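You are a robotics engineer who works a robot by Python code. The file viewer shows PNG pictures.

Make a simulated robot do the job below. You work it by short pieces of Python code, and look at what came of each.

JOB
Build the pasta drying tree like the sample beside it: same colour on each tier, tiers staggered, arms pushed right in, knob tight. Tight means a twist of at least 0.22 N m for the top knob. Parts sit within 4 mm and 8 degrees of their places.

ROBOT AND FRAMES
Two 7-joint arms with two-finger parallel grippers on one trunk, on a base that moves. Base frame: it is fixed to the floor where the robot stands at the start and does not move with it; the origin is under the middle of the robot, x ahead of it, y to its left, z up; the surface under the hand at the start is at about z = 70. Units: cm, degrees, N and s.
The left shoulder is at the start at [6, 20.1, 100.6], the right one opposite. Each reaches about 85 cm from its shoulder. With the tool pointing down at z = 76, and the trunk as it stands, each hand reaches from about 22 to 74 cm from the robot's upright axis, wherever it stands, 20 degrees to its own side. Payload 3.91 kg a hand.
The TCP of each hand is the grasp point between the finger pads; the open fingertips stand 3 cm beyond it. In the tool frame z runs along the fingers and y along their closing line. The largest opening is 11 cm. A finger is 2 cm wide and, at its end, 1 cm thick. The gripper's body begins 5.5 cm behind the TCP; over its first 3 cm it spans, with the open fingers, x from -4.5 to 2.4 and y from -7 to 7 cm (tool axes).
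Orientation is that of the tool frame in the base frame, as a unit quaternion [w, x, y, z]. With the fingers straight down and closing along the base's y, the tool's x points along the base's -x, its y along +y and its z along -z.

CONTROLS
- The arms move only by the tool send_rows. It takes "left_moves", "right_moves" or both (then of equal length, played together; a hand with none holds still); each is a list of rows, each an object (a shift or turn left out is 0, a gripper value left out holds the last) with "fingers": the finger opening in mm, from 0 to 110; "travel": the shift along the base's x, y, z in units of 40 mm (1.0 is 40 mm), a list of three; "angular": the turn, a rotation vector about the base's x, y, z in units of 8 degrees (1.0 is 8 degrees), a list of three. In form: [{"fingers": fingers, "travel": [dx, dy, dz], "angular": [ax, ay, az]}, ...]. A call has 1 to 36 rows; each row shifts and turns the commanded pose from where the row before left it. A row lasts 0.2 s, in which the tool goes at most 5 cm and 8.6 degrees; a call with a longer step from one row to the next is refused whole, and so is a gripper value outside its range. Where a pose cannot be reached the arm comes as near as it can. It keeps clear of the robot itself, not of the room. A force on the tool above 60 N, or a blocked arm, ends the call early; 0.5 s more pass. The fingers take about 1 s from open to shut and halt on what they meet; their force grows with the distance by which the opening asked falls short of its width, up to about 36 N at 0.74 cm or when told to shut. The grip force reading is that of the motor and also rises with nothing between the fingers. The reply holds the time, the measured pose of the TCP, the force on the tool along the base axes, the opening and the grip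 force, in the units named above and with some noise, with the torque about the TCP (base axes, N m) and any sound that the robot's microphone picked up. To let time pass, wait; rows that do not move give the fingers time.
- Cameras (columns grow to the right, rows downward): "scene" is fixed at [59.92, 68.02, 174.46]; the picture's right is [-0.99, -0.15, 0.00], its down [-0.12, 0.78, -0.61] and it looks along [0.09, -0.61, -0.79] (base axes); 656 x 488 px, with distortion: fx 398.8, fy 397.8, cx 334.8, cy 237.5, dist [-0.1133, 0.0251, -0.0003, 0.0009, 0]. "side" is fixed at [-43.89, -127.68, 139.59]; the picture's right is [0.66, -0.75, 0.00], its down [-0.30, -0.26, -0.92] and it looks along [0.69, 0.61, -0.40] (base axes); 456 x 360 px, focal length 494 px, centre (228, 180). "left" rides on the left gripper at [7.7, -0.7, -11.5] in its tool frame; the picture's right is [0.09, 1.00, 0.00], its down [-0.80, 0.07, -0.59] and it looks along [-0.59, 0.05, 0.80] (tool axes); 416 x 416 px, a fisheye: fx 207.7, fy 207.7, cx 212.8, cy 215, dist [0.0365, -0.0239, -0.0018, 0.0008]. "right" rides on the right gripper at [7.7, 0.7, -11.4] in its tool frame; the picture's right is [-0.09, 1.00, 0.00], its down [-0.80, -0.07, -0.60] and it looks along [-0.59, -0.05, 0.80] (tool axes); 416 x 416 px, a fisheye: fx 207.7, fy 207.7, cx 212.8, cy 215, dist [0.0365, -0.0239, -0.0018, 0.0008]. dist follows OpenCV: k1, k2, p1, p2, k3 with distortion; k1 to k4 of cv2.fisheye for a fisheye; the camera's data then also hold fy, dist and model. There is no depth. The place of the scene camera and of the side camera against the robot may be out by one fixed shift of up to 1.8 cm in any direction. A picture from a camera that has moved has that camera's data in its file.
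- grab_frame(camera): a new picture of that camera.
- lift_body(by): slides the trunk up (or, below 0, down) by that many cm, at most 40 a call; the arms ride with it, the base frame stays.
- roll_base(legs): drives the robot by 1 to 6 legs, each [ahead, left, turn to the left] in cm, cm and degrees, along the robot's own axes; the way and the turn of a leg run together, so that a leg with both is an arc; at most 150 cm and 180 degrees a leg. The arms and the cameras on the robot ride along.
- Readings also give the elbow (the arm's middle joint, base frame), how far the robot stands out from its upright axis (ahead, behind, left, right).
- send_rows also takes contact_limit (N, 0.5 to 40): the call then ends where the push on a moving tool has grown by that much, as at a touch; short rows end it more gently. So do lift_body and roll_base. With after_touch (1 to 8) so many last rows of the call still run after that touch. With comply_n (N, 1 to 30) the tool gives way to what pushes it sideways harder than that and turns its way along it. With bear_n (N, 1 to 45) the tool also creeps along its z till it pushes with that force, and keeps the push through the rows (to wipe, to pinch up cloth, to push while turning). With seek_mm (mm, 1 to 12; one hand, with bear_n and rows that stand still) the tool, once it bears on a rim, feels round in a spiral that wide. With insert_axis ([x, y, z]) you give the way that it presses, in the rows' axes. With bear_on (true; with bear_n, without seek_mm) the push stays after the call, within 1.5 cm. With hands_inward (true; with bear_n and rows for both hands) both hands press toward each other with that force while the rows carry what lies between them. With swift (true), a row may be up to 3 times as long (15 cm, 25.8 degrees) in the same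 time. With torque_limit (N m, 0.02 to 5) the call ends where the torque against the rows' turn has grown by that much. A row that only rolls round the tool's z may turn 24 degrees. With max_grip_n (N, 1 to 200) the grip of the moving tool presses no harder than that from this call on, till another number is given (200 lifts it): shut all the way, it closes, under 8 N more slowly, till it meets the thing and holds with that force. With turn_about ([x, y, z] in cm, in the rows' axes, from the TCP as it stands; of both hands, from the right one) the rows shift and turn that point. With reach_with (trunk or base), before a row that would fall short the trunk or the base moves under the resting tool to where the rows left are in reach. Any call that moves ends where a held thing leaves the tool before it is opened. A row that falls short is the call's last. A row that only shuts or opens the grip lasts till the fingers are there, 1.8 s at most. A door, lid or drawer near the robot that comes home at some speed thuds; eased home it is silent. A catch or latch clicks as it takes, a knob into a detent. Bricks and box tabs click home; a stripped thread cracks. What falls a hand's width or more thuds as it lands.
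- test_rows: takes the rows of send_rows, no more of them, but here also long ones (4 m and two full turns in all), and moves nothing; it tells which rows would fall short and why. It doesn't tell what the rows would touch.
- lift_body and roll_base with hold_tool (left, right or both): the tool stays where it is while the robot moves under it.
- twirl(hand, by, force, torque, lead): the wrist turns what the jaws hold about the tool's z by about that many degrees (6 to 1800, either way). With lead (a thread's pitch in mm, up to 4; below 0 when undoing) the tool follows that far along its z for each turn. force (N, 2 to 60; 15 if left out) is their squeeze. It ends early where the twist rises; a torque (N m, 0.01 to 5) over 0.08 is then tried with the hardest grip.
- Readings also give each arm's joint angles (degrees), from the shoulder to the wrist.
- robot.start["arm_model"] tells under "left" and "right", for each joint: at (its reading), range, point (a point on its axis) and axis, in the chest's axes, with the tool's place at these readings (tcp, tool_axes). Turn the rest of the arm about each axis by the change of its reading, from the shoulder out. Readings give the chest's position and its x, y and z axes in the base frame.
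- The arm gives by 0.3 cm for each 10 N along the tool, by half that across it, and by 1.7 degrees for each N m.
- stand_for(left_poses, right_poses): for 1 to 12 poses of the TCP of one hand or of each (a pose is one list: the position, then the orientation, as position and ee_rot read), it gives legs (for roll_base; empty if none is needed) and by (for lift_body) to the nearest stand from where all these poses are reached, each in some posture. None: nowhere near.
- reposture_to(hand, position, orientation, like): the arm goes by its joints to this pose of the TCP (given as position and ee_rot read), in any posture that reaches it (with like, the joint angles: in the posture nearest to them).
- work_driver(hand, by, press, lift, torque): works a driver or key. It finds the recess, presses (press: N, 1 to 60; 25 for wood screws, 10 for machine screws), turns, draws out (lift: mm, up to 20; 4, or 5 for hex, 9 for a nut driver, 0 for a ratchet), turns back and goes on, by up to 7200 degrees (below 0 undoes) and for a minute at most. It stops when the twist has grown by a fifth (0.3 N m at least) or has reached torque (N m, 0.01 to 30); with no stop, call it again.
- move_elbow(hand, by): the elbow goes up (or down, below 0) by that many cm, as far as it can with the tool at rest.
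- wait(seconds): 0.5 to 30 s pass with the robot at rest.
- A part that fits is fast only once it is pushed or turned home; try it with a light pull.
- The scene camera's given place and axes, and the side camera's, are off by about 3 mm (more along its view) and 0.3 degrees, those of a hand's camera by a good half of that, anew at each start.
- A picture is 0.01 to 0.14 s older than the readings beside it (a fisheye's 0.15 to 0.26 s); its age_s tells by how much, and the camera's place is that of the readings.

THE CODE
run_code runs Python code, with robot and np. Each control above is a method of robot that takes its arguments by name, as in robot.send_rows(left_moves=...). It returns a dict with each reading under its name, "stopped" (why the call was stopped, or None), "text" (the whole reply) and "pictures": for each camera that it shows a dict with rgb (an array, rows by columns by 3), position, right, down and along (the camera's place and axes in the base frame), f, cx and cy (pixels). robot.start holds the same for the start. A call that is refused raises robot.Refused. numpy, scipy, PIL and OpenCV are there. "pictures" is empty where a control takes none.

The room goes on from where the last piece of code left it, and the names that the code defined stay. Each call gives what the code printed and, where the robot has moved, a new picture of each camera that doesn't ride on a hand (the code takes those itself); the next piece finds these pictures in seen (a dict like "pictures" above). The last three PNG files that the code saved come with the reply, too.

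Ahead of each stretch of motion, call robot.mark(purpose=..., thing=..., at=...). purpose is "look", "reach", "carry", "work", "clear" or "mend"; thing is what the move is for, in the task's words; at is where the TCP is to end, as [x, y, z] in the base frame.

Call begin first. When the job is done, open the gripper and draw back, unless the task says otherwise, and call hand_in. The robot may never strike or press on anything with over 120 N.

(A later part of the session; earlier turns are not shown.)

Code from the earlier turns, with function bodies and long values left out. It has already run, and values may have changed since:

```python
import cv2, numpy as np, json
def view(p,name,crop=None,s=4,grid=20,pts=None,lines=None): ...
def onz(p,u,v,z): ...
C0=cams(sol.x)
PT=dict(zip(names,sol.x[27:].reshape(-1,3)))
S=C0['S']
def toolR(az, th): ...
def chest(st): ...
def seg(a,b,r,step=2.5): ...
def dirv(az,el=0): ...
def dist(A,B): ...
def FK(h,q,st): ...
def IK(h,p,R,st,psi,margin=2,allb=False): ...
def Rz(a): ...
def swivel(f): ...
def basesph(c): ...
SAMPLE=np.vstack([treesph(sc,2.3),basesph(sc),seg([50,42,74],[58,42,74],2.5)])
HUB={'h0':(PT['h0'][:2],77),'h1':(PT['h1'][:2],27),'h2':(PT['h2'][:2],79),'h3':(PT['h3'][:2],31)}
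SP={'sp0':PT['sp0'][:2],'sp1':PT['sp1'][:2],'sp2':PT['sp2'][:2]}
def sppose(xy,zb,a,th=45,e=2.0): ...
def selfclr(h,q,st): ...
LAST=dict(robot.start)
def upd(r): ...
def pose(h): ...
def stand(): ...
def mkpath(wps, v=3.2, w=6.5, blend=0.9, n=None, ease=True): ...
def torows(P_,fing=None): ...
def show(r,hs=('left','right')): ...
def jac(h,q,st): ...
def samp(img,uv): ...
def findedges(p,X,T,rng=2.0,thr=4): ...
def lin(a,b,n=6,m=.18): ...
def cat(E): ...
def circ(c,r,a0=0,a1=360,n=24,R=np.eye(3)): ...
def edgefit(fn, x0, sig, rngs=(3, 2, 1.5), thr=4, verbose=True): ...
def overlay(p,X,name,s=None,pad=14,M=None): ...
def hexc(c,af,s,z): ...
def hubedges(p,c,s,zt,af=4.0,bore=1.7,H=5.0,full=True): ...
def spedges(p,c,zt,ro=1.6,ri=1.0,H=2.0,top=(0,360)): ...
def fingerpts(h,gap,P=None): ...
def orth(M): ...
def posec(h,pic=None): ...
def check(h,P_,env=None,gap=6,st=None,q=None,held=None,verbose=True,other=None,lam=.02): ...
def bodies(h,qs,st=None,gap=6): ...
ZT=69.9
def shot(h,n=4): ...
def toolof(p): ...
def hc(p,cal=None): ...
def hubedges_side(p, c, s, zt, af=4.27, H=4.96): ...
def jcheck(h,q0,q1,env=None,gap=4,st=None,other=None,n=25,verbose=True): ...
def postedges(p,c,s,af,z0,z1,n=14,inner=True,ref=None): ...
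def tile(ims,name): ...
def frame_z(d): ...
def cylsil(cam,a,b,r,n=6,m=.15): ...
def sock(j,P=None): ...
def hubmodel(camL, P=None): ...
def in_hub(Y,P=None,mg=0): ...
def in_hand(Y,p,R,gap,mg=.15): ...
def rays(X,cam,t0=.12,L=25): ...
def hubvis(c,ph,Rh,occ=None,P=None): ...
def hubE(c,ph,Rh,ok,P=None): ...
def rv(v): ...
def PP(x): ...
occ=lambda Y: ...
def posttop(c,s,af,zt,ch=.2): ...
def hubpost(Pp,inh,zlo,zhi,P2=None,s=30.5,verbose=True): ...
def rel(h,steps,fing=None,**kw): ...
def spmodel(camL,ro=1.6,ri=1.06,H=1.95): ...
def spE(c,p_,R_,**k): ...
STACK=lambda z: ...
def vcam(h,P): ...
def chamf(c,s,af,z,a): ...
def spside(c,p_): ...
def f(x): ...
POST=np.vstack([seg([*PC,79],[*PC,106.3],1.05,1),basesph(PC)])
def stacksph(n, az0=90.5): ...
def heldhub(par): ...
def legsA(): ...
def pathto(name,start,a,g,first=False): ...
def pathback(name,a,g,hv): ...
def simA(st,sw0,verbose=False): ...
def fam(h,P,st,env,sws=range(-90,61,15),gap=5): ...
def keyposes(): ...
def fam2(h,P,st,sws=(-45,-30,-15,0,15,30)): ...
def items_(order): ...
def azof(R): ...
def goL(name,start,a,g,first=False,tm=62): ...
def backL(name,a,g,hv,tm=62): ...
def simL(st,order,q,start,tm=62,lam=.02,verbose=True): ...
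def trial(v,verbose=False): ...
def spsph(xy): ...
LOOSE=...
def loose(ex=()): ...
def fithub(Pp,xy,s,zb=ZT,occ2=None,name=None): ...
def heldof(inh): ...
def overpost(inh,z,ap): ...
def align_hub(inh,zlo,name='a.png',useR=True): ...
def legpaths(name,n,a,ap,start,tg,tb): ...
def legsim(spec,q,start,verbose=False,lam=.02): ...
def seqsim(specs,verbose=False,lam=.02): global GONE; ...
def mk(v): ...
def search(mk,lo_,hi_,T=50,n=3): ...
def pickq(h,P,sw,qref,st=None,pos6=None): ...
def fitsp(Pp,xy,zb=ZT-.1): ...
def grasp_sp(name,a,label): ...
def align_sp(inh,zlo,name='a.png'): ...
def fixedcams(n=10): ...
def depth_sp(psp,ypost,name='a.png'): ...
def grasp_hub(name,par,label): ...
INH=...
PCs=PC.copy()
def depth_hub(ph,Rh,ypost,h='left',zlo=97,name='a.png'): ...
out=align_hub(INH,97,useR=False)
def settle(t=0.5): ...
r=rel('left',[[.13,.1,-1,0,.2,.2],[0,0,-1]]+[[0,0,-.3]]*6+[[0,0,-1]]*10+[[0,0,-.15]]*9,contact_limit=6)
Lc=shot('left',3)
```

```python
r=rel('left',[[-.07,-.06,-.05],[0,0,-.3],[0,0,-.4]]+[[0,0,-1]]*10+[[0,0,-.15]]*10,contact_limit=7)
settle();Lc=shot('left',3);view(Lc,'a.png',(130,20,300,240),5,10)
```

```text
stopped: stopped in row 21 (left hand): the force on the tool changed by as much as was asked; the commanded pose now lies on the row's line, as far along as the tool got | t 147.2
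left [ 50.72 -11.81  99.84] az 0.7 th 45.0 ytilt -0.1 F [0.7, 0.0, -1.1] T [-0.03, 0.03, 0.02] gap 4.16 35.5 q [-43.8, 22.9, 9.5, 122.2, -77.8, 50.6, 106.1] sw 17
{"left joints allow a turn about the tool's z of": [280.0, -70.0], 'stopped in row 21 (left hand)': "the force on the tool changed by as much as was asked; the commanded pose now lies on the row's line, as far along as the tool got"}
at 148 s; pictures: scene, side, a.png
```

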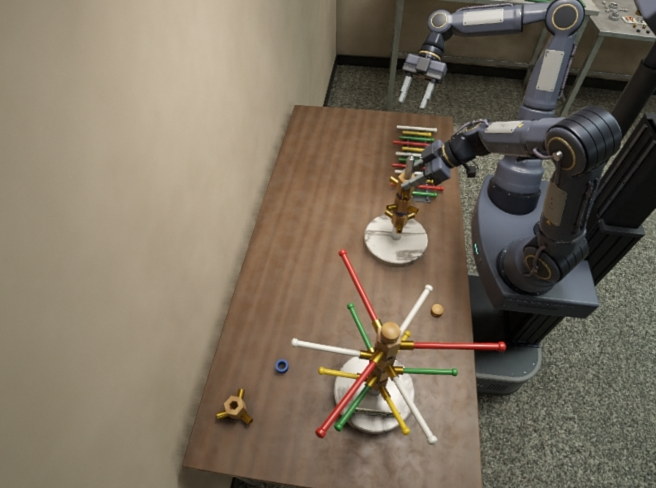

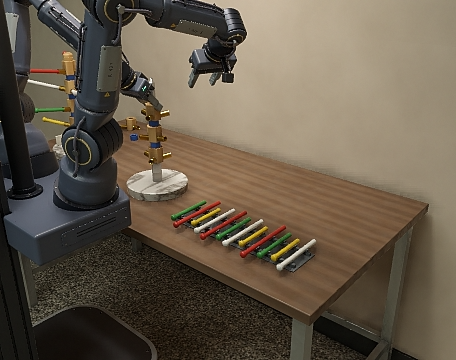

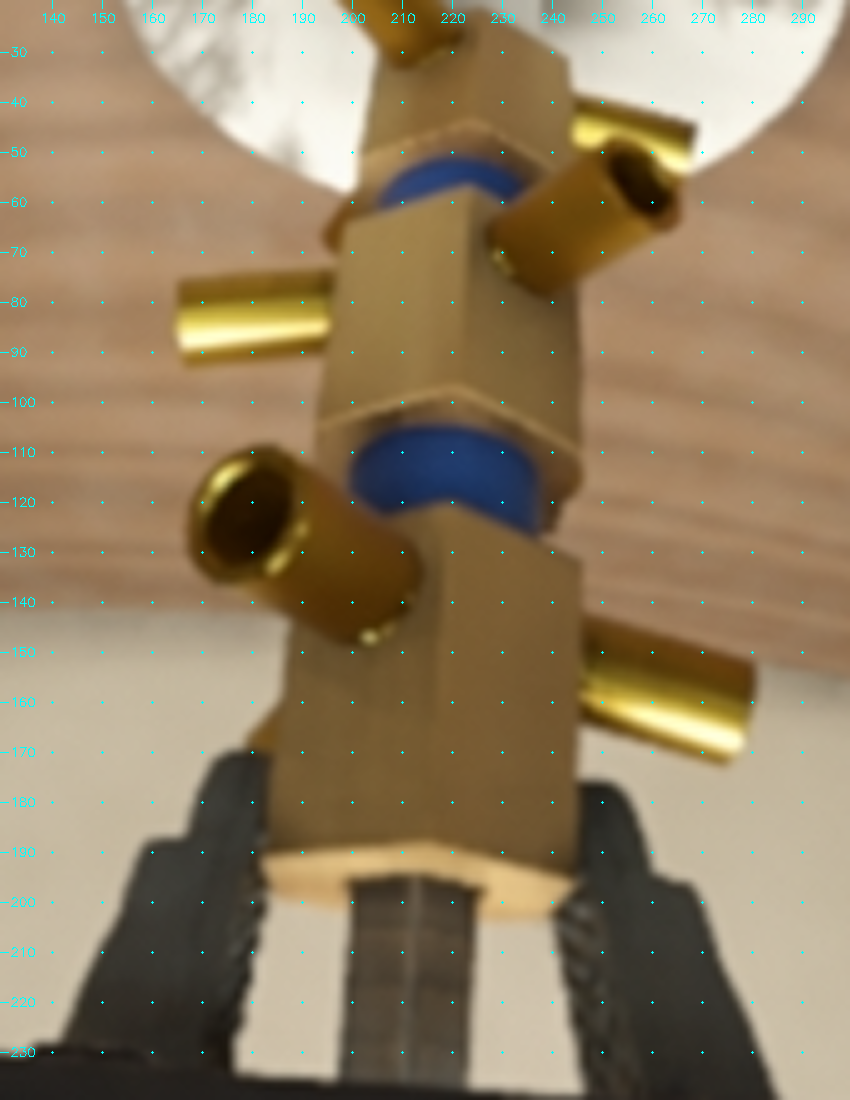

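```python
PC=np.array([51.88,-11.75]);ENV=np.vstack([SAMPLE,POST,stacksph(3)])
def goS(start,a,g,tg,y1,y2):
    R=g[1];pre=(g[0]-3.8*dirv(a)+[0,0,5.5],R);p=start[0]
    return [start,(p+[-5.5,0,4],toolR(0,49)),(np.array([47,1,106.]),toolR(0,tg)),(np.array([63,y1,98.]),toolR(a*.35,tg+4)),(np.array([78,y2,87.]),toolR(a-10,52)),pre],pre
def backS(a,g,hv,tb,y1,y2):
    return [g,(g[0]-1.5*dirv(a)+[0,0,4],g[1]),(np.array([78,y2,87.]),toolR(a-10,50)),(np.array([65,y1,101.]),toolR(a*.42,tb)),(np.array([55,-2,112.]),toolR(a*.1,48)),hv]
out=[]
for a in(72,80,88):
  for tg in(56,70):
    for y1,y2 in((4,12),(3,8),(6,15)):
        g=sppose(SP['sp2'],ZT-.1,a);hv=sppose(PC,108.1,.3);w,pre=goS(pose('left'),a,g,tg,y1,y2)
        P1=mkpath(w);P_=P1+mkpath([pre,g],v=2)[1:]+mkpath(backS(a,g,hv,tg,y1,y2))[1:]
        qs,o=check('left',P_,gap=5.5,verbose=False);print(a,tg,y1,y2,'arm %.1f@%d/%d hand %.1f q6 %.0f lim %.0f'%(o[:,0].min(),o[:,0].argmin(),len(P1),o[8:-8,1].min(),o[:,5].min(),o[:,6].min()),'sw',o[[len(P1)+4,-1],7].round(),qs[len(P1)+4].round())
```

```text
72 56 4 12 arm 2.6@36/28 hand 4.5 q6 44 lim 27 sw [-3. 17.] [  4.  76. -23.  50. -58.  45. 104.]
72 56 3 8 arm 2.6@28/29 hand 3.5 q6 45 lim 27 sw [-2. 17.] [  4.  76. -23.  50. -58.  45. 104.]
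72 56 6 15 arm 2.5@35/27 hand 5.4 q6 44 lim 27 sw [-3. 17.] [  4.  76. -24.  50. -57.  44. 104.]
72 70 4 12 arm 3.2@36/28 hand 5.4 q6 42 lim 30 sw [-10.  16.] [  2.  77. -30.  50. -50.  42. 101.]
72 70 3 8 arm 3.2@28/29 hand 4.9 q6 42 lim 30 sw [-9. 16.] [  2.  77. -30.  50. -50.  42. 101.]
72 70 6 15 arm 3.2@35/27 hand 4.9 q6 42 lim 30 sw [-10.  16.] [  1.  77. -31.  50. -49.  42. 101.]
80 56 4 12 arm 2.4@33/28 hand 3.9 q6 49 lim 27 sw [-1. 17.] [  5.  80. -22.  41. -54.  54. 103.]
80 56 3 8 arm 2.3@34/29 hand 2.8 q6 49 lim 27 sw [-1. 17.] [  6.  80. -21.  41. -54.  54. 103.]
80 56 6 15 arm 2.4@32/27 hand 5.5 q6 48 lim 27 sw [-2. 17.] [  5.  80. -22.  41. -53.  54. 103.]
80 70 4 12 arm 3.3@34/29 hand 5.5 q6 51 lim 30 sw [-8. 16.] [  3.  81. -28.  41. -46.  52. 101.]
80 70 3 8 arm 3.3@35/30 hand 4.4 q6 51 lim 30 sw [-8. 16.] [  3.  81. -28.  41. -46.  52. 101.]
80 70 6 15 arm 3.4@33/28 hand 5.2 q6 51 lim 30 sw [-9. 16.] [  3.  81. -29.  41. -45.  52. 101.]
88 56 4 12 arm 0.5@34/29 hand 3.2 q6 50 lim 25 sw [-0. 17.] [  7.  85. -20.  28. -50.  65. 102.]
88 56 3 8 arm 0.4@35/30 hand 2.1 q6 50 lim 25 sw [-0. 17.] [  7.  85. -20.  28. -50.  65. 103.]
88 56 6 15 arm 0.5@33/28 hand 4.9 q6 49 lim 25 sw [-1. 17.] [  7.  85. -21.  28. -49.  64. 102.]
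88 70 4 12 arm 1.3@34/29 hand 5.0 q6 51 lim 25 sw [-7. 16.] [  6.  86. -27.  28. -43.  63. 101.]
88 70 3 8 arm 1.3@35/30 hand 4.1 q6 51 lim 25 sw [-7. 16.] [  6.  86. -27.  28. -43.  63. 101.]
88 70 6 15 arm 1.4@34/29 hand 5.6 q6 51 lim 25 sw [-8. 16.] [  6.  86. -28.  28. -42.  63. 101.]
at 148 s; pictures: none, as the robot has not moved
```

```python
a=73;g=sppose(SP['sp2'],ZT-.1,a);w,pre=goS(pose('left'),a,g,80,5,13);P1=mkpath(w)
qs,o=check('left',P1+mkpath([pre,g],v=2)[1:],gap=6.2);print(o[:,0],o[:,1])
if o[:,0].min()>3.3 and o[4:,1].min()>2:
    robot.mark(purpose='clear',thing='third hub',at=list(w[1][0]))
    r=upd(robot.send_rows(left_moves=[{'fingers':60}]))
    robot.mark(purpose='reach',thing='third spacer',at=list(pre[0]))
    r=upd(robot.send_rows(left_moves=torows(P1)));settle();show(r,['left'])
    La=shot('left');view(La,'a.png',(60,40,380,250),3.5,20)
```

```text
left n 34 arm/hand/table/self/other/q6/lim [ 3.6  0.7  0.5 14.2 11.4 42.1 29.8] at [28  0 34  5  0 34  0] sw [ 17. -13.] err 0.0 q [  1.  79. -33.  48. -45.  42.  99.]
[11.78 12.61 14.54 16.6  17.38 17.61 18.1  18.36 18.05 16.92 15.54 14.51 14.04 14.05 13.92 12.85 12.08 11.57 11.37 11.54 12.04 11.77 10.62  8.9
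  7.16  5.67  4.43  3.79  3.61  3.67  3.72  4.    4.39  3.96  3.64] [ 0.65  0.86  1.54  2.47  2.72  2.93  4.17  5.95  6.81  6.62  6.3   7.09  8.98  7.84  6.61  5.99  5.79  5.81  6.34  7.35  8.69  9.9  10.17  8.51
  7.17  6.12  5.63  5.86  6.1   6.41  7.01  6.23  5.72  5.56  5.54]
stopped: None | t 154.5
left [76.98 29.63 78.39] az 72.7 th 45.2 ytilt 0.0 F [0.1, 0.3, -0.1] T [0.01, -0.01, 0.01] gap 5.95 0.1 q [-6.7, 71.0, -34.7, 59.8, -45.4, 42.4, 101.6] sw -13
{"left joints allow a turn about the tool's z of": [280.0, -120.0]}
at 155 s; pictures: scene, side, a.png
```

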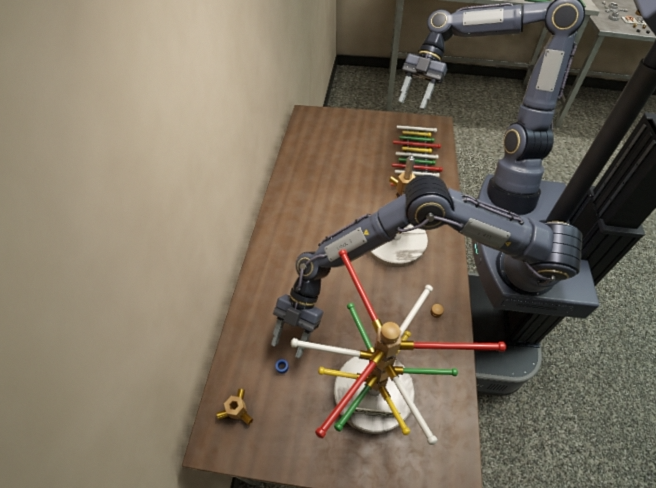

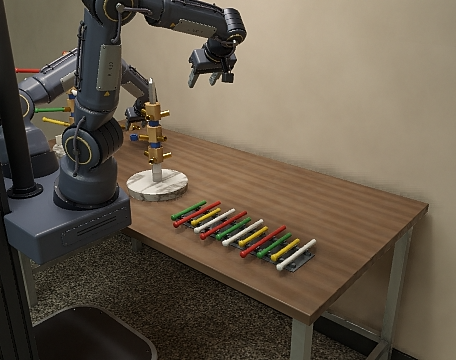

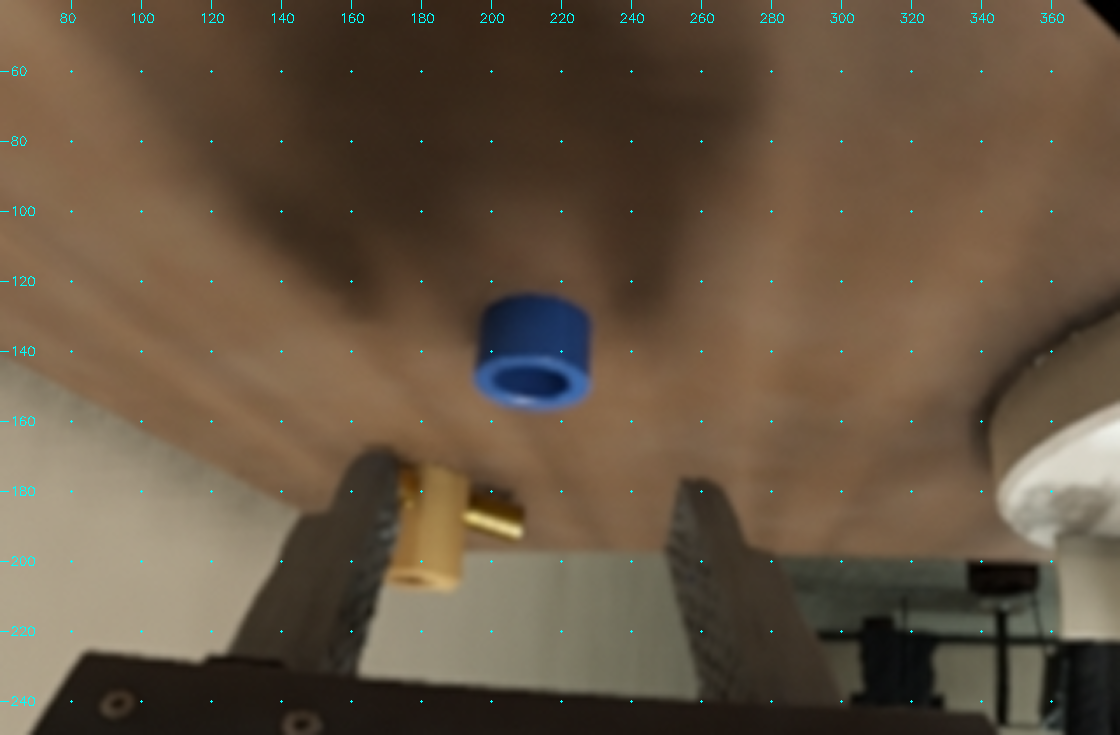

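```python
INS=grasp_sp('sp2',73,'third spacer')
hv=overpost(INS,108.1,.3);P3=mkpath(backS(73,pose('left'),hv,72,5,13));qs,o=check('left',P3,gap=3.1);print(o[:,1])
if 2.9<LAST['left_finger_gap']<3.2 and o[:,0].min()>3 and o[:-5,1].min()>3:
    robot.mark(purpose='carry',thing='third spacer',at=list(hv[0]))
    r=upd(robot.send_rows(left_moves=torows(P3)));settle();show(r,['left']);del LOOSE['sp2']
    d=align_sp(INS,100.5)
```

```text
fit [78.759, 34.359, 69.712] sd [0.021, 0.067, 0.042] n 60 / 60 mad px 0.16
left n 6 arm/hand/table/self/other/q6/lim [ 3.5  5.6  0.5 31.9 14.3 42.1 39. ] at [2 4 6 0 0 6 6] sw [-13. -13.] err 0.0 q [  1.  79. -34.  49. -45.  42. 100.]
loose 8.348516502535166
stopped: None | t 158.1
left [78.41 32.97 73.16] az 73.1 th 45.1 ytilt 0.2 F [0.5, -0.2, 0.5] T [0.01, -0.01, 0.0] gap 5.05 0.1 q [0.9, 78.9, -33.7, 48.3, -44.1, 42.2, 99.0] sw -13
{"left joints allow a turn about the tool's z of": [280.0, -100.0]}
[78.35 33.01 73.11]
stopped: None | t 159.0
left [78.39 32.99 73.16] az 73.0 th 45.0 ytilt -0.1 F [0.5, 0.5, 1.4] T [0.0, 0.01, 0.03] gap 3.02 36.0 q [0.8, 78.9, -34.0, 48.7, -44.2, 41.7, 99.6] sw -14
{'left_mean force': [-0.31, -0.06, 0.06], 'right_mean force': [0.03, 0.12, -0.16], "left joints allow a turn about the tool's z of": [280.0, -100.0]}
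fit [78.763, 34.137, 69.853] sd [0.019, 0.059, 0.023] n 53 / 60 mad px 0.30
[ 1.49 -0.02  3.19]
left n 25 arm/hand/table/self/other/q6/lim [ 3.6  1.7  0.5 19.9 13.6 41.7 39.1] at [ 3 24  0 22 25  0  0] sw [-14.  15.] err 0.0 q [-55.  13.   2. 109. -58.  60.  80.]
[ 5.71  5.71  6.21  7.14  6.33  6.5   7.44  8.52 10.07 10.12  8.83  7.46  6.68  6.12  6.37  7.15  7.    7.35  7.98  7.07  7.17  6.44  4.06  1.92
  1.66  1.96]
stopped: None | t 164.4
left [ 50.68 -11.88 111.46] az 0.3 th 45.0 ytilt -0.1 F [-1.0, -0.1, -0.6] T [0.01, 0.02, -0.01] gap 3.02 36.2 q [-54.6, 13.0, 1.7, 108.4, -57.6, 59.7, 79.7] sw 15
{"left joints allow a turn about the tool's z of": [250.0, -90.0]}
fit [0.23, -0.013, -0.083, 0.126, 0.168, 51.758, -11.78] sd [0.046, 0.01, 0.018, 0.288, 0.357, 0.081, 0.007] n 81 / 88 mad px 0.10
spacer bottom [ 52.12 -11.9  108.07] post [ 51.76 -11.78] post-sp [-0.36  0.12] tilt rotvec [0.13 0.17]
at 165 s; pictures: scene, side, b.png, a.png
```

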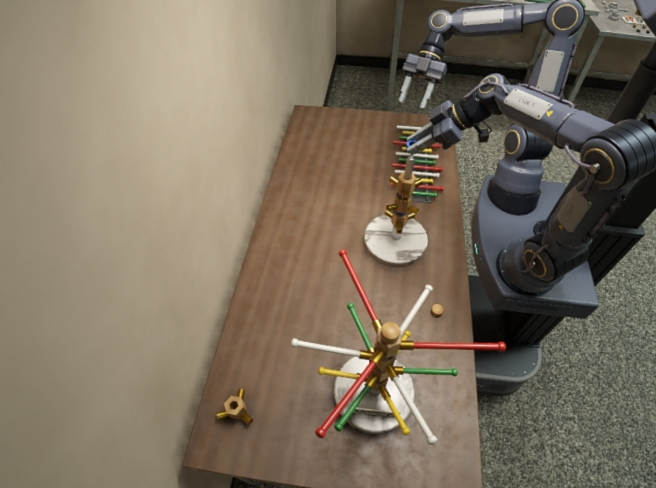

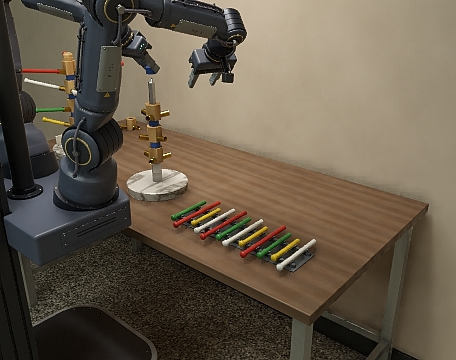

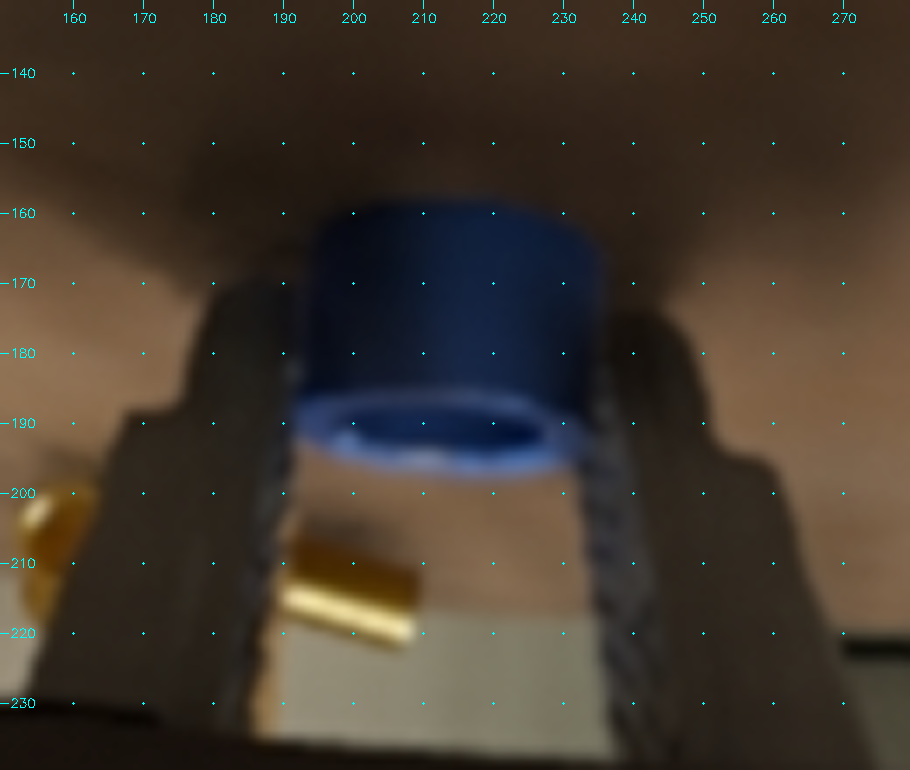

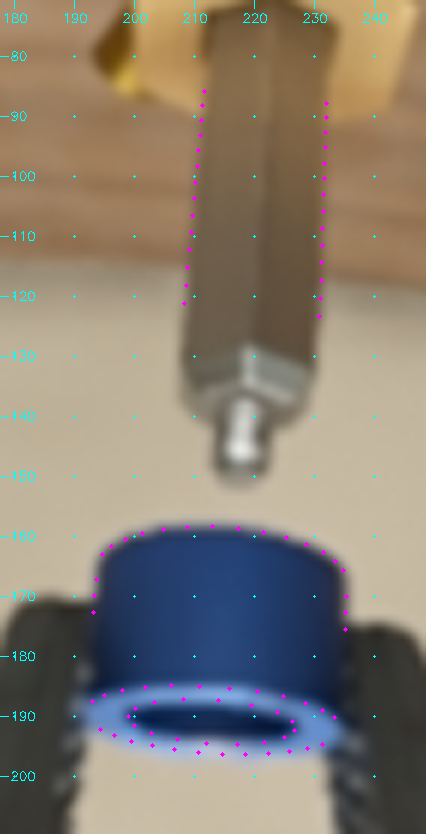

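```python
robot.mark(purpose='carry',thing='third spacer down the post',at=[50.58,-11.78,102.2])
r=rel('left',[[-.07,.06,-.9],[-.04,.04,-.8]]+[[0,0,-.3]]*6+[[0,0,-1]]*5+[[0,0,-.15]]*10,contact_limit=6)
settle();Lc=shot('left',3);view(Lc,'a.png',(130,20,300,240),5,10)
```

```text
stopped: stopped in row 21 (left hand): the force on the tool changed by as much as was asked; the commanded pose now lies on the row's line, as far along as the tool got | t 171.0
left [ 50.54 -11.83 102.14] az 0.2 th 45.0 ytilt -0.1 F [-0.2, 0.2, 0.4] T [0.03, 0.0, -0.02] gap 3.02 36.2 q [-54.1, 19.5, -1.3, 120.0, -70.1, 48.9, 98.1] sw 13
{"left joints allow a turn about the tool's z of": [270.0, -70.0], 'stopped in row 21 (left hand)': "the force on the tool changed by as much as was asked; the commanded pose now lies on the row's line, as far along as the tool got"}
at 171 s; pictures: scene, side, a.png
```

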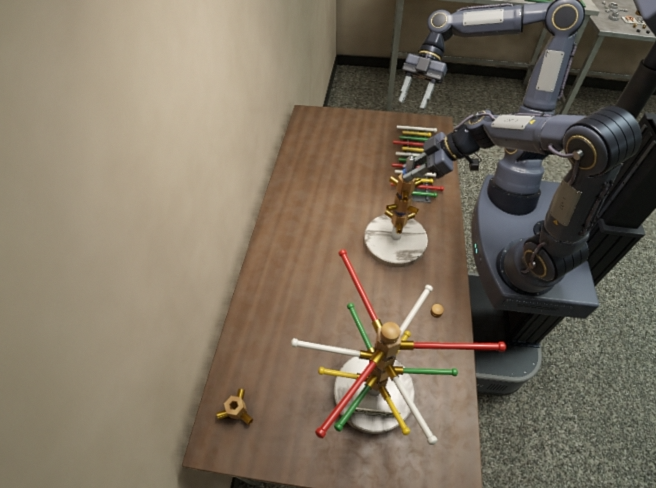

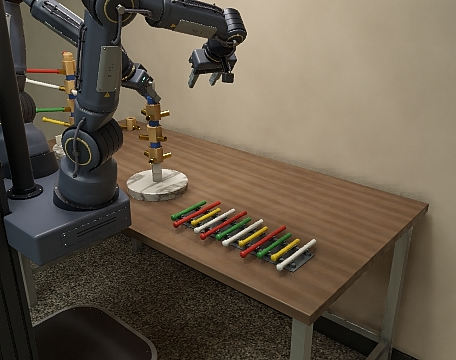

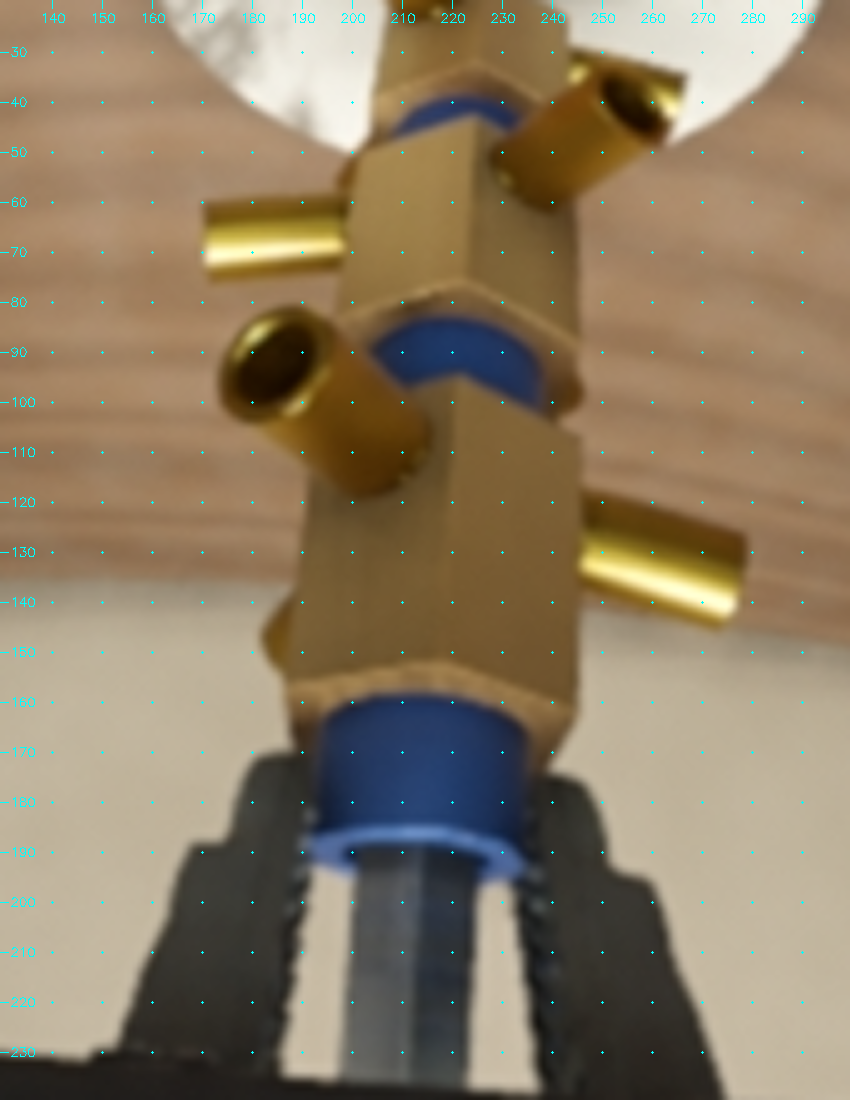

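```python
COL=['green','red','yellow','white','red','green','white','yellow','red','green','yellow','white']
Rt_={0:(253,219.5),1:(238.8,228.5),2:(224.5,218.5),3:(211,227.6),4:(198,232.3),5:(182.5,225.7),6:(170.4,230.8),7:(155,224.3),8:(147,236)}
St_={11:(396.6,126.5),10:(402,132),9:(399,136.8),8:(392.7,141.6),7:(401.8,147.9),6:(395.5,153),5:(398.5,159),4:(391.3,164.6),3:(394.5,171),2:(401.3,177.8),1:(390.6,183.8),0:(397.3,190.7)}
ROD={}
for i in range(12):
    b=PT['b%d'%i];t=[onz(S,*St_[i],72.05)]+([onz(C0['R'],*Rt_[i],72.05)] if i in Rt_ else [])
    print(i,COL[i],b,[(round(np.linalg.norm(x-b),2),round(np.degrees(np.arctan2(*(x-b)[1::-1])),1)) for x in t])
B=np.array([PT['b%d'%i] for i in range(12)])
print('rails',[onz(C0['R'],*uv,71.5) for uv in[(259,175),(259,202),(176,182.5),(186,207.5)]],'plate',[onz(C0['R'],*uv,70.1) for uv in[(261.5,169.5),(261,206.5)]])
S2,D2=fixedcams(8);view(D2,'a.png',(255,225,330,280),16,10)
```

```text
0 green [ 38.9  -33.4   72.07] [(np.float64(13.33), np.float64(1.5)), (np.float64(13.62), np.float64(1.2))]
1 red [ 36.49 -36.95  72.  ] [(np.float64(18.33), np.float64(2.5)), (np.float64(18.56), np.float64(1.1))]
2 yellow [ 40.27 -40.12  72.17] [(np.float64(10.85), np.float64(1.4)), (np.float64(11.32), np.float64(0.7))]
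3 white [ 37.84 -43.69  72.1 ] [(np.float64(15.96), np.float64(2.3)), (np.float64(16.28), np.float64(0.9))]
4 red [ 36.76 -47.15  72.01] [(np.float64(18.43), np.float64(2.4)), (np.float64(18.62), np.float64(1.0))]
5 green [ 39.34 -50.51  72.08] [(np.float64(13.3), np.float64(2.3)), (np.float64(13.58), np.float64(0.6))]
6 white [ 38.04 -53.9   72.13] [(np.float64(15.92), np.float64(2.2)), (np.float64(16.27), np.float64(0.5))]
7 yellow [ 40.7  -57.22  72.13] [(np.float64(10.98), np.float64(2.5)), (np.float64(11.22), np.float64(-0.0))]
8 red [ 37.1  -60.78  71.93] [(np.float64(18.33), np.float64(2.3)), (np.float64(18.53), np.float64(0.9))]
9 green [ 39.69 -64.16  72.03] [(np.float64(13.4), np.float64(2.9))]
10 yellow [ 40.89 -67.57  72.03] [(np.float64(11.13), np.float64(3.9))]
11 white [ 38.53 -70.97  72.04] [(np.float64(15.86), np.float64(3.1))]
rails [array([ 41.02, -31.98,  71.5 ]), array([ 47.94, -31.75,  71.5 ]), array([ 41.3 , -49.87,  71.5 ]), array([ 48.01, -48.73,  71.5 ])] plate [array([ 40.41, -31.16,  70.1 ]), array([ 50.23, -30.9 ,  70.1 ])]
at 171 s; pictures: a.png
```

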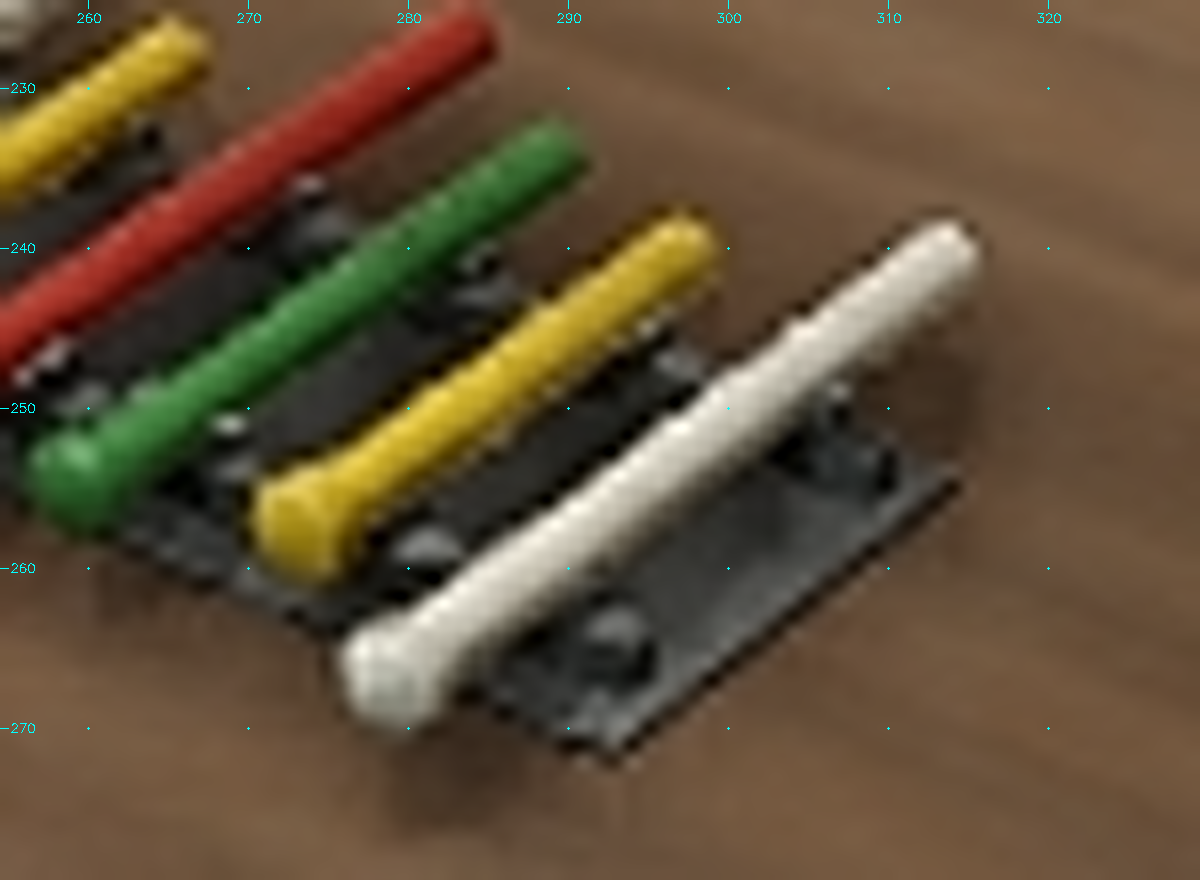

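```python
LEN={'yellow':11.05,'green':13.5,'white':16.05,'red':18.5};TIER={'yellow':0,'green':1,'white':2,'red':3}
RA=1.5;AL=10.4;BETA=46.;EG=1.95;ZR=72.0
def railmid(y): return 45.15-(y+33.4)*np.tan(np.radians(RA))
def rodgrasp(i):
    b=B[i];gx=railmid(b[1]);g=np.array([gx,b[1]+(gx-b[0])*np.tan(np.radians(RA)),ZR]);R=toolR(RA,BETA)
    return g-EG*R[:,2],R,LEN[COL[i]]-(gx-b[0])
def insertpose(k,saz,d,back):
    a=saz-180;R=toolR(a,BETA+AL);u=dirv(saz,AL);tip=np.r_[PC,79.9+7*k+1.15]+2.15*dirv(saz)+back*u
    return tip+d*u-EG*R[:,2],R
def fulltree(az0=90.3,arms=()):
    o=[stacksph(4,az0),basesph(PC),seg([*PC,100],[*PC,106.5],1.05)]
    for k,az in arms: 
        a=np.r_[PC,79.9+7*k+1.15]+2.15*dirv(az);o.append(seg(a,a+(11.05+2.5*k)*dirv(az,AL),.7,1.1));o.append(np.array([[*(a+(11.05+2.5*k)*dirv(az,AL)),.95]]))
    return np.vstack(o)
def trunksph(st):
    c,Rc=chest(st);o=[]
    for y in np.linspace(-21,21,11):
        xf=17-5.5*(y/21)**2;o.append(seg([-10,y,-20.7],[xf,y,-20.7],4.3,4))
    o.append(seg([-18,0,-70],[-18,0,25],9,5));o.append(seg([-3,0,-17],[-3,0,60],3.5,4))
    T=np.vstack(o);return np.c_[T[:,:3]@Rc.T+c,T[:,3]]
top=lambda a,z=106.5:(np.r_[PC,z],toolR(a,90))
def qinfo(h,P,st,sws,pos6=None):
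    o=[]
    for sw in sws:
        qs=[q for q in IK(h,*P,st,sw,margin=4) if (pos6 is None or (q[5]>0)==pos6) and q[1]>-40]
        if qs: q=min(qs,key=lambda q:abs(q[2])+abs(q[4]));o.append('%d:%s s%.0f'%(sw,q.round().astype(int).tolist(),selfclr(h,q,st)))
    return ' | '.join(o)
for st in([2,-22,0,103],[4,-20,-15,103]):
    print(st)
    for a in(-119.7,.3,120.3):print(' top',a,qinfo('left',top(a),st,(10,30),True))
    print(' hover',qinfo('left',top(-119.7,114),st,(10,30),True));print(' knob',qinfo('left',(np.r_[PT['knob'][:2],73.3],toolR(0,90)),st,(10,30),True))
    for i in(0,2,5,8,11):print(' rod',i,qinfo('right',rodgrasp(i)[:2],st,(-30,-10,10),False))
    for k,saz,i in((0,210.3,2),(2,210.3,3),(1,270.3,0),(3,270.3,1),(0,270.3,2)):print(' ins',k,saz,qinfo('right',insertpose(k,saz,rodgrasp(i)[2],3),st,(-50,-30,-10),True))
```

```text
[2, -22, 0, 103]
 top -119.7 10:[-34, 33, -19, 76, -9, 79, -100] s29 | 30:[-12, 32, 16, 76, -26, 82, -88] s29
 top 0.3 10:[-34, 33, -19, 76, -9, 79, 20] s29 | 30:[-12, 32, 16, 76, -26, 82, 32] s29
 top 120.3 10:[-34, 33, -19, 76, -9, 79, 140] s29 | 30:[-12, 32, 16, 76, -26, 82, 152] s29
 hover 10:[-36, 32, -21, 64, -8, 92, -102] s31 | 30:[-17, 31, 13, 64, -24, 95, -91] s31
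 knob 10:[18, 43, -12, 116, -37, 16, 9] s14 | 30:[41, 44, 17, 116, -71, 31, 35] s14
 rod 0 -30:[-2, 68, 5, 130, 21, -65, -26] s5 | -10:[-20, 69, -12, 130, 19, -59, -6] s5 | 10:[-38, 75, -27, 130, 14, -53, 16] s5
 rod 2 -30:[15, 63, 6, 132, 9, -62, -32] s6 | -10:[-5, 64, -13, 132, 5, -60, -10] s6 | 10:[-22, 70, -30, 132, 0, -59, 12] s6
 rod 5 -30:[41, 54, 11, 129, -8, -48, -41] s10 | -10:[20, 54, -12, 129, -16, -52, -17] s10 | 10:[1, 61, -32, 129, -22, -58, 5] s10
 rod 8 -30:[61, 49, 19, 120, -24, -29, -39] s17 | -10:[39, 48, -7, 120, -38, -39, -11] s17 | 10:[19, 53, -32, 120, -43, -50, 8] s17
 rod 11 -30:[73, 49, 24, 105, -61, -15, -8] s22 | -10:[53, 46, -3, 105, -67, -30, 11] s22 | 10:[33, 51, -29, 105, -65, -45, 22] s22
 ins 0 210.3 -50:[-1, 57, 40, 125, -119, 49, 99] s6 | -30:[-20, 49, 18, 125, -121, 33, 113] s6 | -10:[-43, 47, -8, 125, -138, 19, 140] s6
 ins 2 210.3 -50:[7, 38, 64, 124, -83, 54, 75] s14 | -30:[-14, 25, 35, 124, -71, 36, 69] s14 | -10:[-57, 21, -16, 124, -45, 21, 49] s14
 ins 1 270.3 -50:[18, 49, 41, 93, -24, 46, -63] s25 | -30:[1, 43, 15, 93, 5, 43, -84] s25 | -10:[-20, 43, -15, 93, 32, 48, -104] s25
 ins 3 270.3 -50:[18, 37, 48, 83, -15, 66, -62] s27 | -30:[-2, 30, 16, 83, 6, 64, -77] s27 | -10:[-27, 30, -22, 83, 26, 68, -91] s27
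 ins 0 270.3 -50:[17, 58, 36, 93, -28, 38, -63] s23 | -30:[1, 52, 13, 93, 6, 35, -88] s23 | -10:[-16, 52, -13, 93, 38, 40, -112] s23
[4, -20, -15, 103]
 top -119.7 10:[-41, 19, -37, 92, -9, 74, -97] s25 | 30:[4, 17, 20, 92, -26, 79, -83] s25
 top 0.3 10:[-41, 19, -37, 92, -9, 74, 23] s24 | 30:[4, 17, 20, 92, -26, 79, 37] s24
 top 120.3 10:[-41, 19, -37, 92, -9, 74, 143] s25 | 30:[4, 17, 20, 92, -26, 79, 157] s25
 hover 10:[-47, 18, -42, 81, -8, 88, -98] s28 | 30:[-4, 15, 15, 81, -23, 91, -85] s28
 knob 10:[43, 35, -7, 128, -74, 10, 40] s10 | 30:[71, 38, 27, 128, -89, 28, 48] s10
 rod 0 -30:[-12, 70, 7, 125, 21, -59, -30] s4 | -10:[-30, 71, -10, 125, 16, -53, -9] s4 | 10:[-46, 76, -25, 125, 9, -49, 14] s4
 rod 2 -30:[3, 66, 6, 127, 9, -55, -35] s7 | -10:[-16, 66, -12, 127, 3, -52, -12] s7 | 10:[-33, 72, -29, 127, -4, -53, 12] s7
 rod 5 -30:[24, 58, 9, 123, -6, -41, -40] s13 | -10:[4, 59, -13, 123, -17, -45, -14] s13 | 10:[-14, 65, -32, 123, -24, -51, 9] s13
 rod 8 -30:[40, 53, 13, 113, -23, -25, -36] s19 | -10:[20, 53, -11, 113, -40, -34, -5] s19 | 10:[2, 59, -33, 113, -45, -46, 15] s19
 rod 11 -30:[50, 53, 17, 98, -70, -13, 4] s23 | -10:[32, 52, -8, 98, -72, -28, 19] s23 | 10:[16, 57, -32, 98, -67, -42, 29] s23
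 ins 0 210.3 -50:[-11, 62, 40, 121, -117, 45, 92] s5 | -30:[-29, 53, 19, 121, -119, 29, 106] s5 | -10:[-49, 51, -5, 121, -140, 15, 137] s5
 ins 2 210.3 -50:[-4, 43, 61, 120, -82, 51, 67] s16 | -30:[-23, 30, 34, 120, -68, 34, 60] s16 | -10:[-58, 26, -8, 120, -37, 19, 36] s16
 ins 1 270.3 -50:[2, 57, 38, 85, -22, 50, -67] s23 | -30:[-12, 51, 15, 85, 5, 48, -85] s23 | -10:[-29, 51, -11, 85, 30, 53, -103] s23
 ins 3 270.3 -50:[0, 45, 43, 75, -15, 70, -65] s29 | -30:[-15, 40, 16, 75, 6, 69, -79] s29 | -10:[-33, 39, -15, 75, 26, 72, -92] s29
 ins 0 270.3 -50:[2, 65, 34, 85, -25, 43, -68] s21 | -30:[-12, 60, 13, 85, 5, 40, -89] s21 | -10:[-27, 59, -10, 85, 34, 45, -109] s21
at 171 s; pictures: none, as the robot has not moved
```

```python
ENV=np.vstack([SAMPLE,POST,stacksph(3)]);WALL=np.vstack([seg([103,-20,z],[103,70,z],5,3) for z in range(72,140,3)])
p,R=pose('left');rideL=(np.array([47,7,111.]),toolR(10,80))
Pr=mkpath([(p,R),(p+[-5,0,4.5],toolR(0,50)),(np.array([44,-4,110.]),toolR(3,64)),rideL]);qs,o=check('left',Pr,gap=5.4);print(o[:,1]);qride=qs[-1]
A2=[22.5,2,-40,114.0];s_=stand()
def sweep(sts,qL,qR,held=None):
    for st in sts:
        print(np.round(st,1),'trunk %.1f left %.1f right %.1f'%(dist(trunksph(st),ENV),dist(bodies('left',[qL],st)[0],ENV),dist(bodies('right',[qR],st)[0],ENV)))
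sweep([[s_[0],s_[1],h,114] for h in(0,-20,-40)]+[[s_[0]+(22.5-s_[0])*t,s_[1]+(2-s_[1])*t,-40,114] for t in(.33,.66,1)],qride,LAST['right_joint angles'])
f=FK('left',qride,A2);print(f['p'],azof(f['R']),swivel(f))
h3=HUB['h3'][0];g3=(np.r_[h3,ZT-.1+5.75],toolR(HUB['h3'][1]-30,90));pre3=(g3[0]+[0,0,7],g3[1])
for w in([(np.array([78,22,114.]),toolR(-10,88)),(np.array([87,43,100.]),g3[1])],[(np.array([80,18,110.]),toolR(-10,88)),(np.array([87,42,96.]),g3[1])]):
    P1=mkpath([(f['p'],f['R'])]+w+[pre3]);qs,o=check('left',P1+mkpath([pre3,g3],v=2)[1:],env=np.vstack([ENV,WALL]),st=A2,q=qride,gap=6.5,other=bodies('right',[LAST['right_joint angles']],A2)[0]);print(o[:,0].round(1),o[:,1].round(1),o[:,7].round(),sep='\n')
```

```text
left n 11 arm/hand/table/self/other/q6/lim [13.4  0.8 29.5 14.9 11.3 48.9 32. ] at [0 0 0 3 0 0 0] sw [13. 28.] err 0.0 q [-38.  -2. -12. 103. -24.  81.  39.]
[ 0.83  0.97  1.89  2.62  3.15  3.98  5.56  7.45  9.59 12.01 13.82 13.81]
[ 11.1 -11.1   0.  114. ] trunk 15.0 left 20.6 right 23.3
[ 11.1 -11.1 -20.  114. ] trunk 14.1 left 14.2 right 30.2
[ 11.1 -11.1 -40.  114. ] trunk 11.3 left 14.9 right 35.2
[ 14.8  -6.8 -40.  114. ] trunk 9.2 left 14.4 right 30.5
[ 18.6  -2.4 -40.  114. ] trunk 7.5 left 11.7 right 26.1
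[ 22.5   2.  -40.  114. ] trunk 4.9 left 6.2 right 22.1
[ 61.63  -7.25 124.46] -29.999999975314662 28.401991686608476
left n 33 arm/hand/table/self/other/q6/lim [ 3.1  6.   2.6 16.2 14.3 54.7 34.4] at [33 31 33  5  0 33  0] sw [ 28. -32.] err 0.0 q [ 63.  72. -39.  42.  38.  55. -50.]
[6.2 6.2 6.2 6.2 6.2 6.2 6.2 6.2 6.2 6.2 6.2 6.2 6.2 6.2 6.2 6.2 6.2 6.2 6.2 6.2 5.9 5.3 5.2 5.  5.  4.9 4.9 4.9 4.8 4.9 4.9 4.1 3.4 3.1]
[15.8 15.8 16.1 17.  18.3 16.9 14.8 13.  11.8 11.3 11.6 11.5 11.6 12.2 12.7 11.7 10.7  9.7  8.7  7.8  6.9  6.4  6.2  6.2  6.1  6.1  6.1  6.1  6.1
  6.1  6.1  6.   6.1  6.1]
[ 28.  29.  31.  32.  34.  35.  35.  35.  34.  31.  27.  21.  14.   6.  -1.  -7. -12. -16. -19. -23. -25. -27. -28. -28. -29. -30. -30. -31. -31.
 -31. -31. -31. -32. -32.]
left n 33 arm/hand/table/self/other/q6/lim [ 3.6  6.   2.6 16.2 14.3 53.4 34.4] at [33 31 33  5  0 33  0] sw [ 28. -26.] err 0.0 q [ 65.  71. -33.  42.  31.  53. -48.]
[6.2 6.2 6.2 6.2 6.2 6.2 6.2 6.2 6.2 6.2 6.2 6.2 6.2 6.2 6.2 6.2 6.2 6.2 6.2 6.2 6.2 5.7 5.3 5.2 5.  5.  5.  4.9 4.9 4.9 4.9 4.7 3.9 3.6]
[15.8 15.8 15.9 16.4 17.5 17.4 15.3 13.6 12.3 11.7 11.7 12.4 13.1 12.2 11.4 10.8 10.   9.4  8.6  8.   7.2  6.7  6.4  6.2  6.2  6.1  6.1  6.1  6.1
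  6.1  6.1  6.   6.1  6.1]
[ 28.  29.  30.  31.  32.  31.  31.  29.  27.  23.  19.  13.   8.   4.  -0.  -4.  -7. -10. -13. -16. -18. -20. -21. -22. -23. -24. -25. -25. -25.
 -25. -25. -26. -26. -26.]
at 171 s; pictures: none, as the robot has not moved
```

```python
robot.mark(purpose='clear',thing='third spacer',at=list(rideL[0]))
r=upd(robot.send_rows(left_moves=[{'fingers':54}]))
r=upd(robot.send_rows(left_moves=torows(Pr,[None]*4+[70]*20)));show(r,['left'])
robot.mark(purpose='reach',thing='top hub',at=[61.6,-7.3,124.4])
r=upd(robot.lift_body(by=13.4));print(r['stopped'],stand())
s_=stand();d=Rz(40)@np.array([22.5-s_[0],2-s_[1],0])
r=upd(robot.roll_base(legs=[[0,0,-40],[float(d[0]),float(d[1]),0]]));show(r);print(r['robot x, y, heading'],stand(),dist(trunksph(stand()),ENV))
```

```text
stopped: None | t 175.1
left [ 47.1    7.18 111.04] az 10.2 th 79.9 ytilt 0.4 F [-0.4, 0.5, 0.2] T [0.05, 0.0, 0.0] gap 6.99 0.1 q [-37.1, -2.0, -10.4, 102.7, -24.9, 81.1, 39.4] sw 28
{"left joints allow a turn about the tool's z of": [210.0, -130.0]}
None [11.09, -11.18, np.float64(0.0), 113.9]
stopped: None | t 180.9
left [ 61.63  -6.86 124.44] az -29.9 th 80.1 ytilt 0.2 F [-0.2, 1.1, 0.1] T [0.0, 0.02, 0.01] gap 6.99 0.1 q [-37.7, -2.1, -11.0, 102.7, -24.7, 81.0, 39.2] sw 29
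right [ 39.18 -41.47 123.35] az 30.1 th 44.8 ytilt -0.2 F [-0.5, -0.2, 0.0] T [0.0, -0.01, 0.0] gap 5.37 0.1 q [70.3, -0.2, 56.8, 100.4, 26.9, 72.2, -93.0] sw -24
[22.04, 2.17, -39.8] [22.43, 2.13, np.float64(-39.762288585437716), 113.79] 5.013328269345267
at 181 s; pictures: scene, side
```

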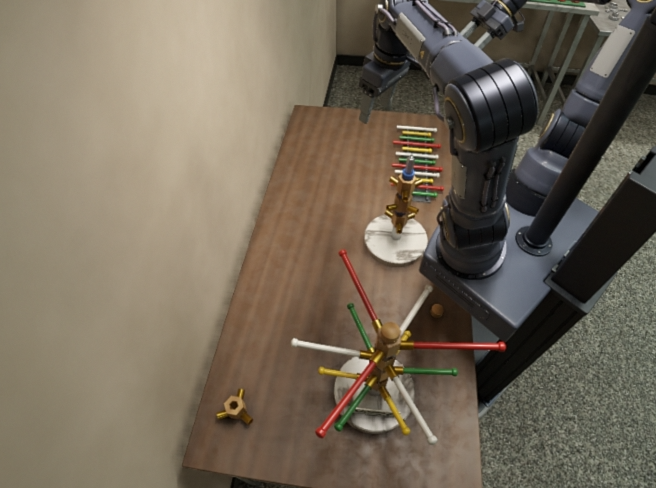

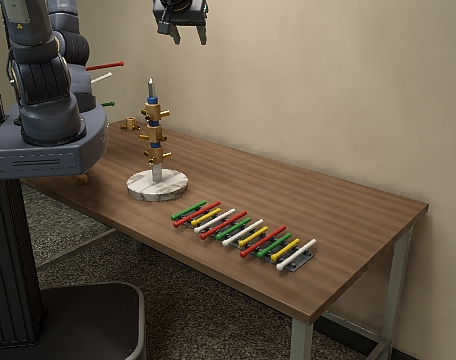

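```python
envW=np.vstack([ENV,WALL]);out=[]
for da in(0,-60):
  g3=(np.r_[h3,ZT-.1+5.75],toolR(HUB['h3'][1]-30+da,90));pre3=(g3[0]+[0,0,7.5],g3[1]);a3=azof(g3[1])
  for w1 in([78,14,112],[80,18,110],[82,10,104],[76,24,116]):
    for th in(80,90):
      w=[(np.array(w1,float),toolR((a3-30)/2,th)),(np.array([87,41,95.]),toolR(a3,(th+90)/2))]
      P1=mkpath([pose('left')]+w+[pre3]);qs,o=check('left',P1+mkpath([pre3,g3],v=2)[1:],env=envW,gap=6.5,verbose=False)
      print(da,w1,th,'arm %.1f@%d hand %.1f q6 %.0f lim %.0f sw %.0f'%(o[:,0].min(),o[:,0].argmin(),o[:,1].min(),o[:,5].min(),o[:,6].min(),o[-1,7]),len(P1),qs[-1].round())
```

```text
0 [78, 14, 112] 80 arm 3.4@32 hand 5.4 q6 47 lim 34 sw -28 27 [ 64.  71. -35.  43.  33.  54. -48.]
0 [78, 14, 112] 90 arm 3.7@32 hand 5.9 q6 53 lim 34 sw -24 27 [ 65.  70. -32.  43.  30.  53. -47.]
0 [80, 18, 110] 80 arm 3.3@32 hand 5.4 q6 47 lim 34 sw -29 27 [ 64.  71. -36.  43.  35.  54. -49.]
0 [80, 18, 110] 90 arm 3.6@32 hand 5.9 q6 53 lim 34 sw -25 27 [ 65.  70. -33.  43.  31.  53. -47.]
0 [82, 10, 104] 80 arm 4.2@33 hand 5.4 q6 40 lim 34 sw -19 28 [ 67.  69. -25.  43.  23.  52. -44.]
0 [82, 10, 104] 90 arm 4.2@33 hand 5.9 q6 51 lim 34 sw -18 28 [ 67.  69. -25.  43.  22.  52. -44.]
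0 [76, 24, 116] 80 arm 0.1@33 hand 5.4 q6 58 lim 11 sw 47 28 [ -90.  -73. -136.   43.  -55.   59.  -17.]
0 [76, 24, 116] 90 arm 2.9@33 hand 5.9 q6 55 lim 34 sw -33 28 [ 62.  72. -41.  43.  40.  55. -50.]
-60 [78, 14, 112] 80 arm 3.3@32 hand 2.8 q6 53 lim 34 sw -29 27 [  64.   71.  -36.   43.   35.   54. -109.]
-60 [78, 14, 112] 90 arm 4.0@32 hand 2.8 q6 53 lim 34 sw -21 27 [  66.   69.  -28.   43.   26.   53. -105.]
-60 [80, 18, 110] 80 arm 3.3@32 hand 2.8 q6 54 lim 34 sw -29 27 [  63.   71.  -37.   43.   35.   54. -109.]
-60 [80, 18, 110] 90 arm 3.9@32 hand 2.8 q6 53 lim 34 sw -22 27 [  66.   70.  -29.   43.   26.   53. -106.]
-60 [82, 10, 104] 80 arm 4.2@33 hand 2.8 q6 44 lim 34 sw -18 28 [  67.   69.  -24.   43.   22.   52. -104.]
-60 [82, 10, 104] 90 arm 4.5@33 hand 2.8 q6 51 lim 34 sw -13 28 [  69.   68.  -20.   43.   16.   51. -102.]
-60 [76, 24, 116] 80 arm -1.1@33 hand 2.8 q6 61 lim 9 sw 55 28 [ -89.  -75. -128.   43.  -63.   61.  -75.]
-60 [76, 24, 116] 90 arm 3.1@33 hand 2.8 q6 55 lim 34 sw -31 28 [  63.   71.  -39.   43.   37.   55. -110.]
at 181 s; pictures: none, as the robot has not moved
```

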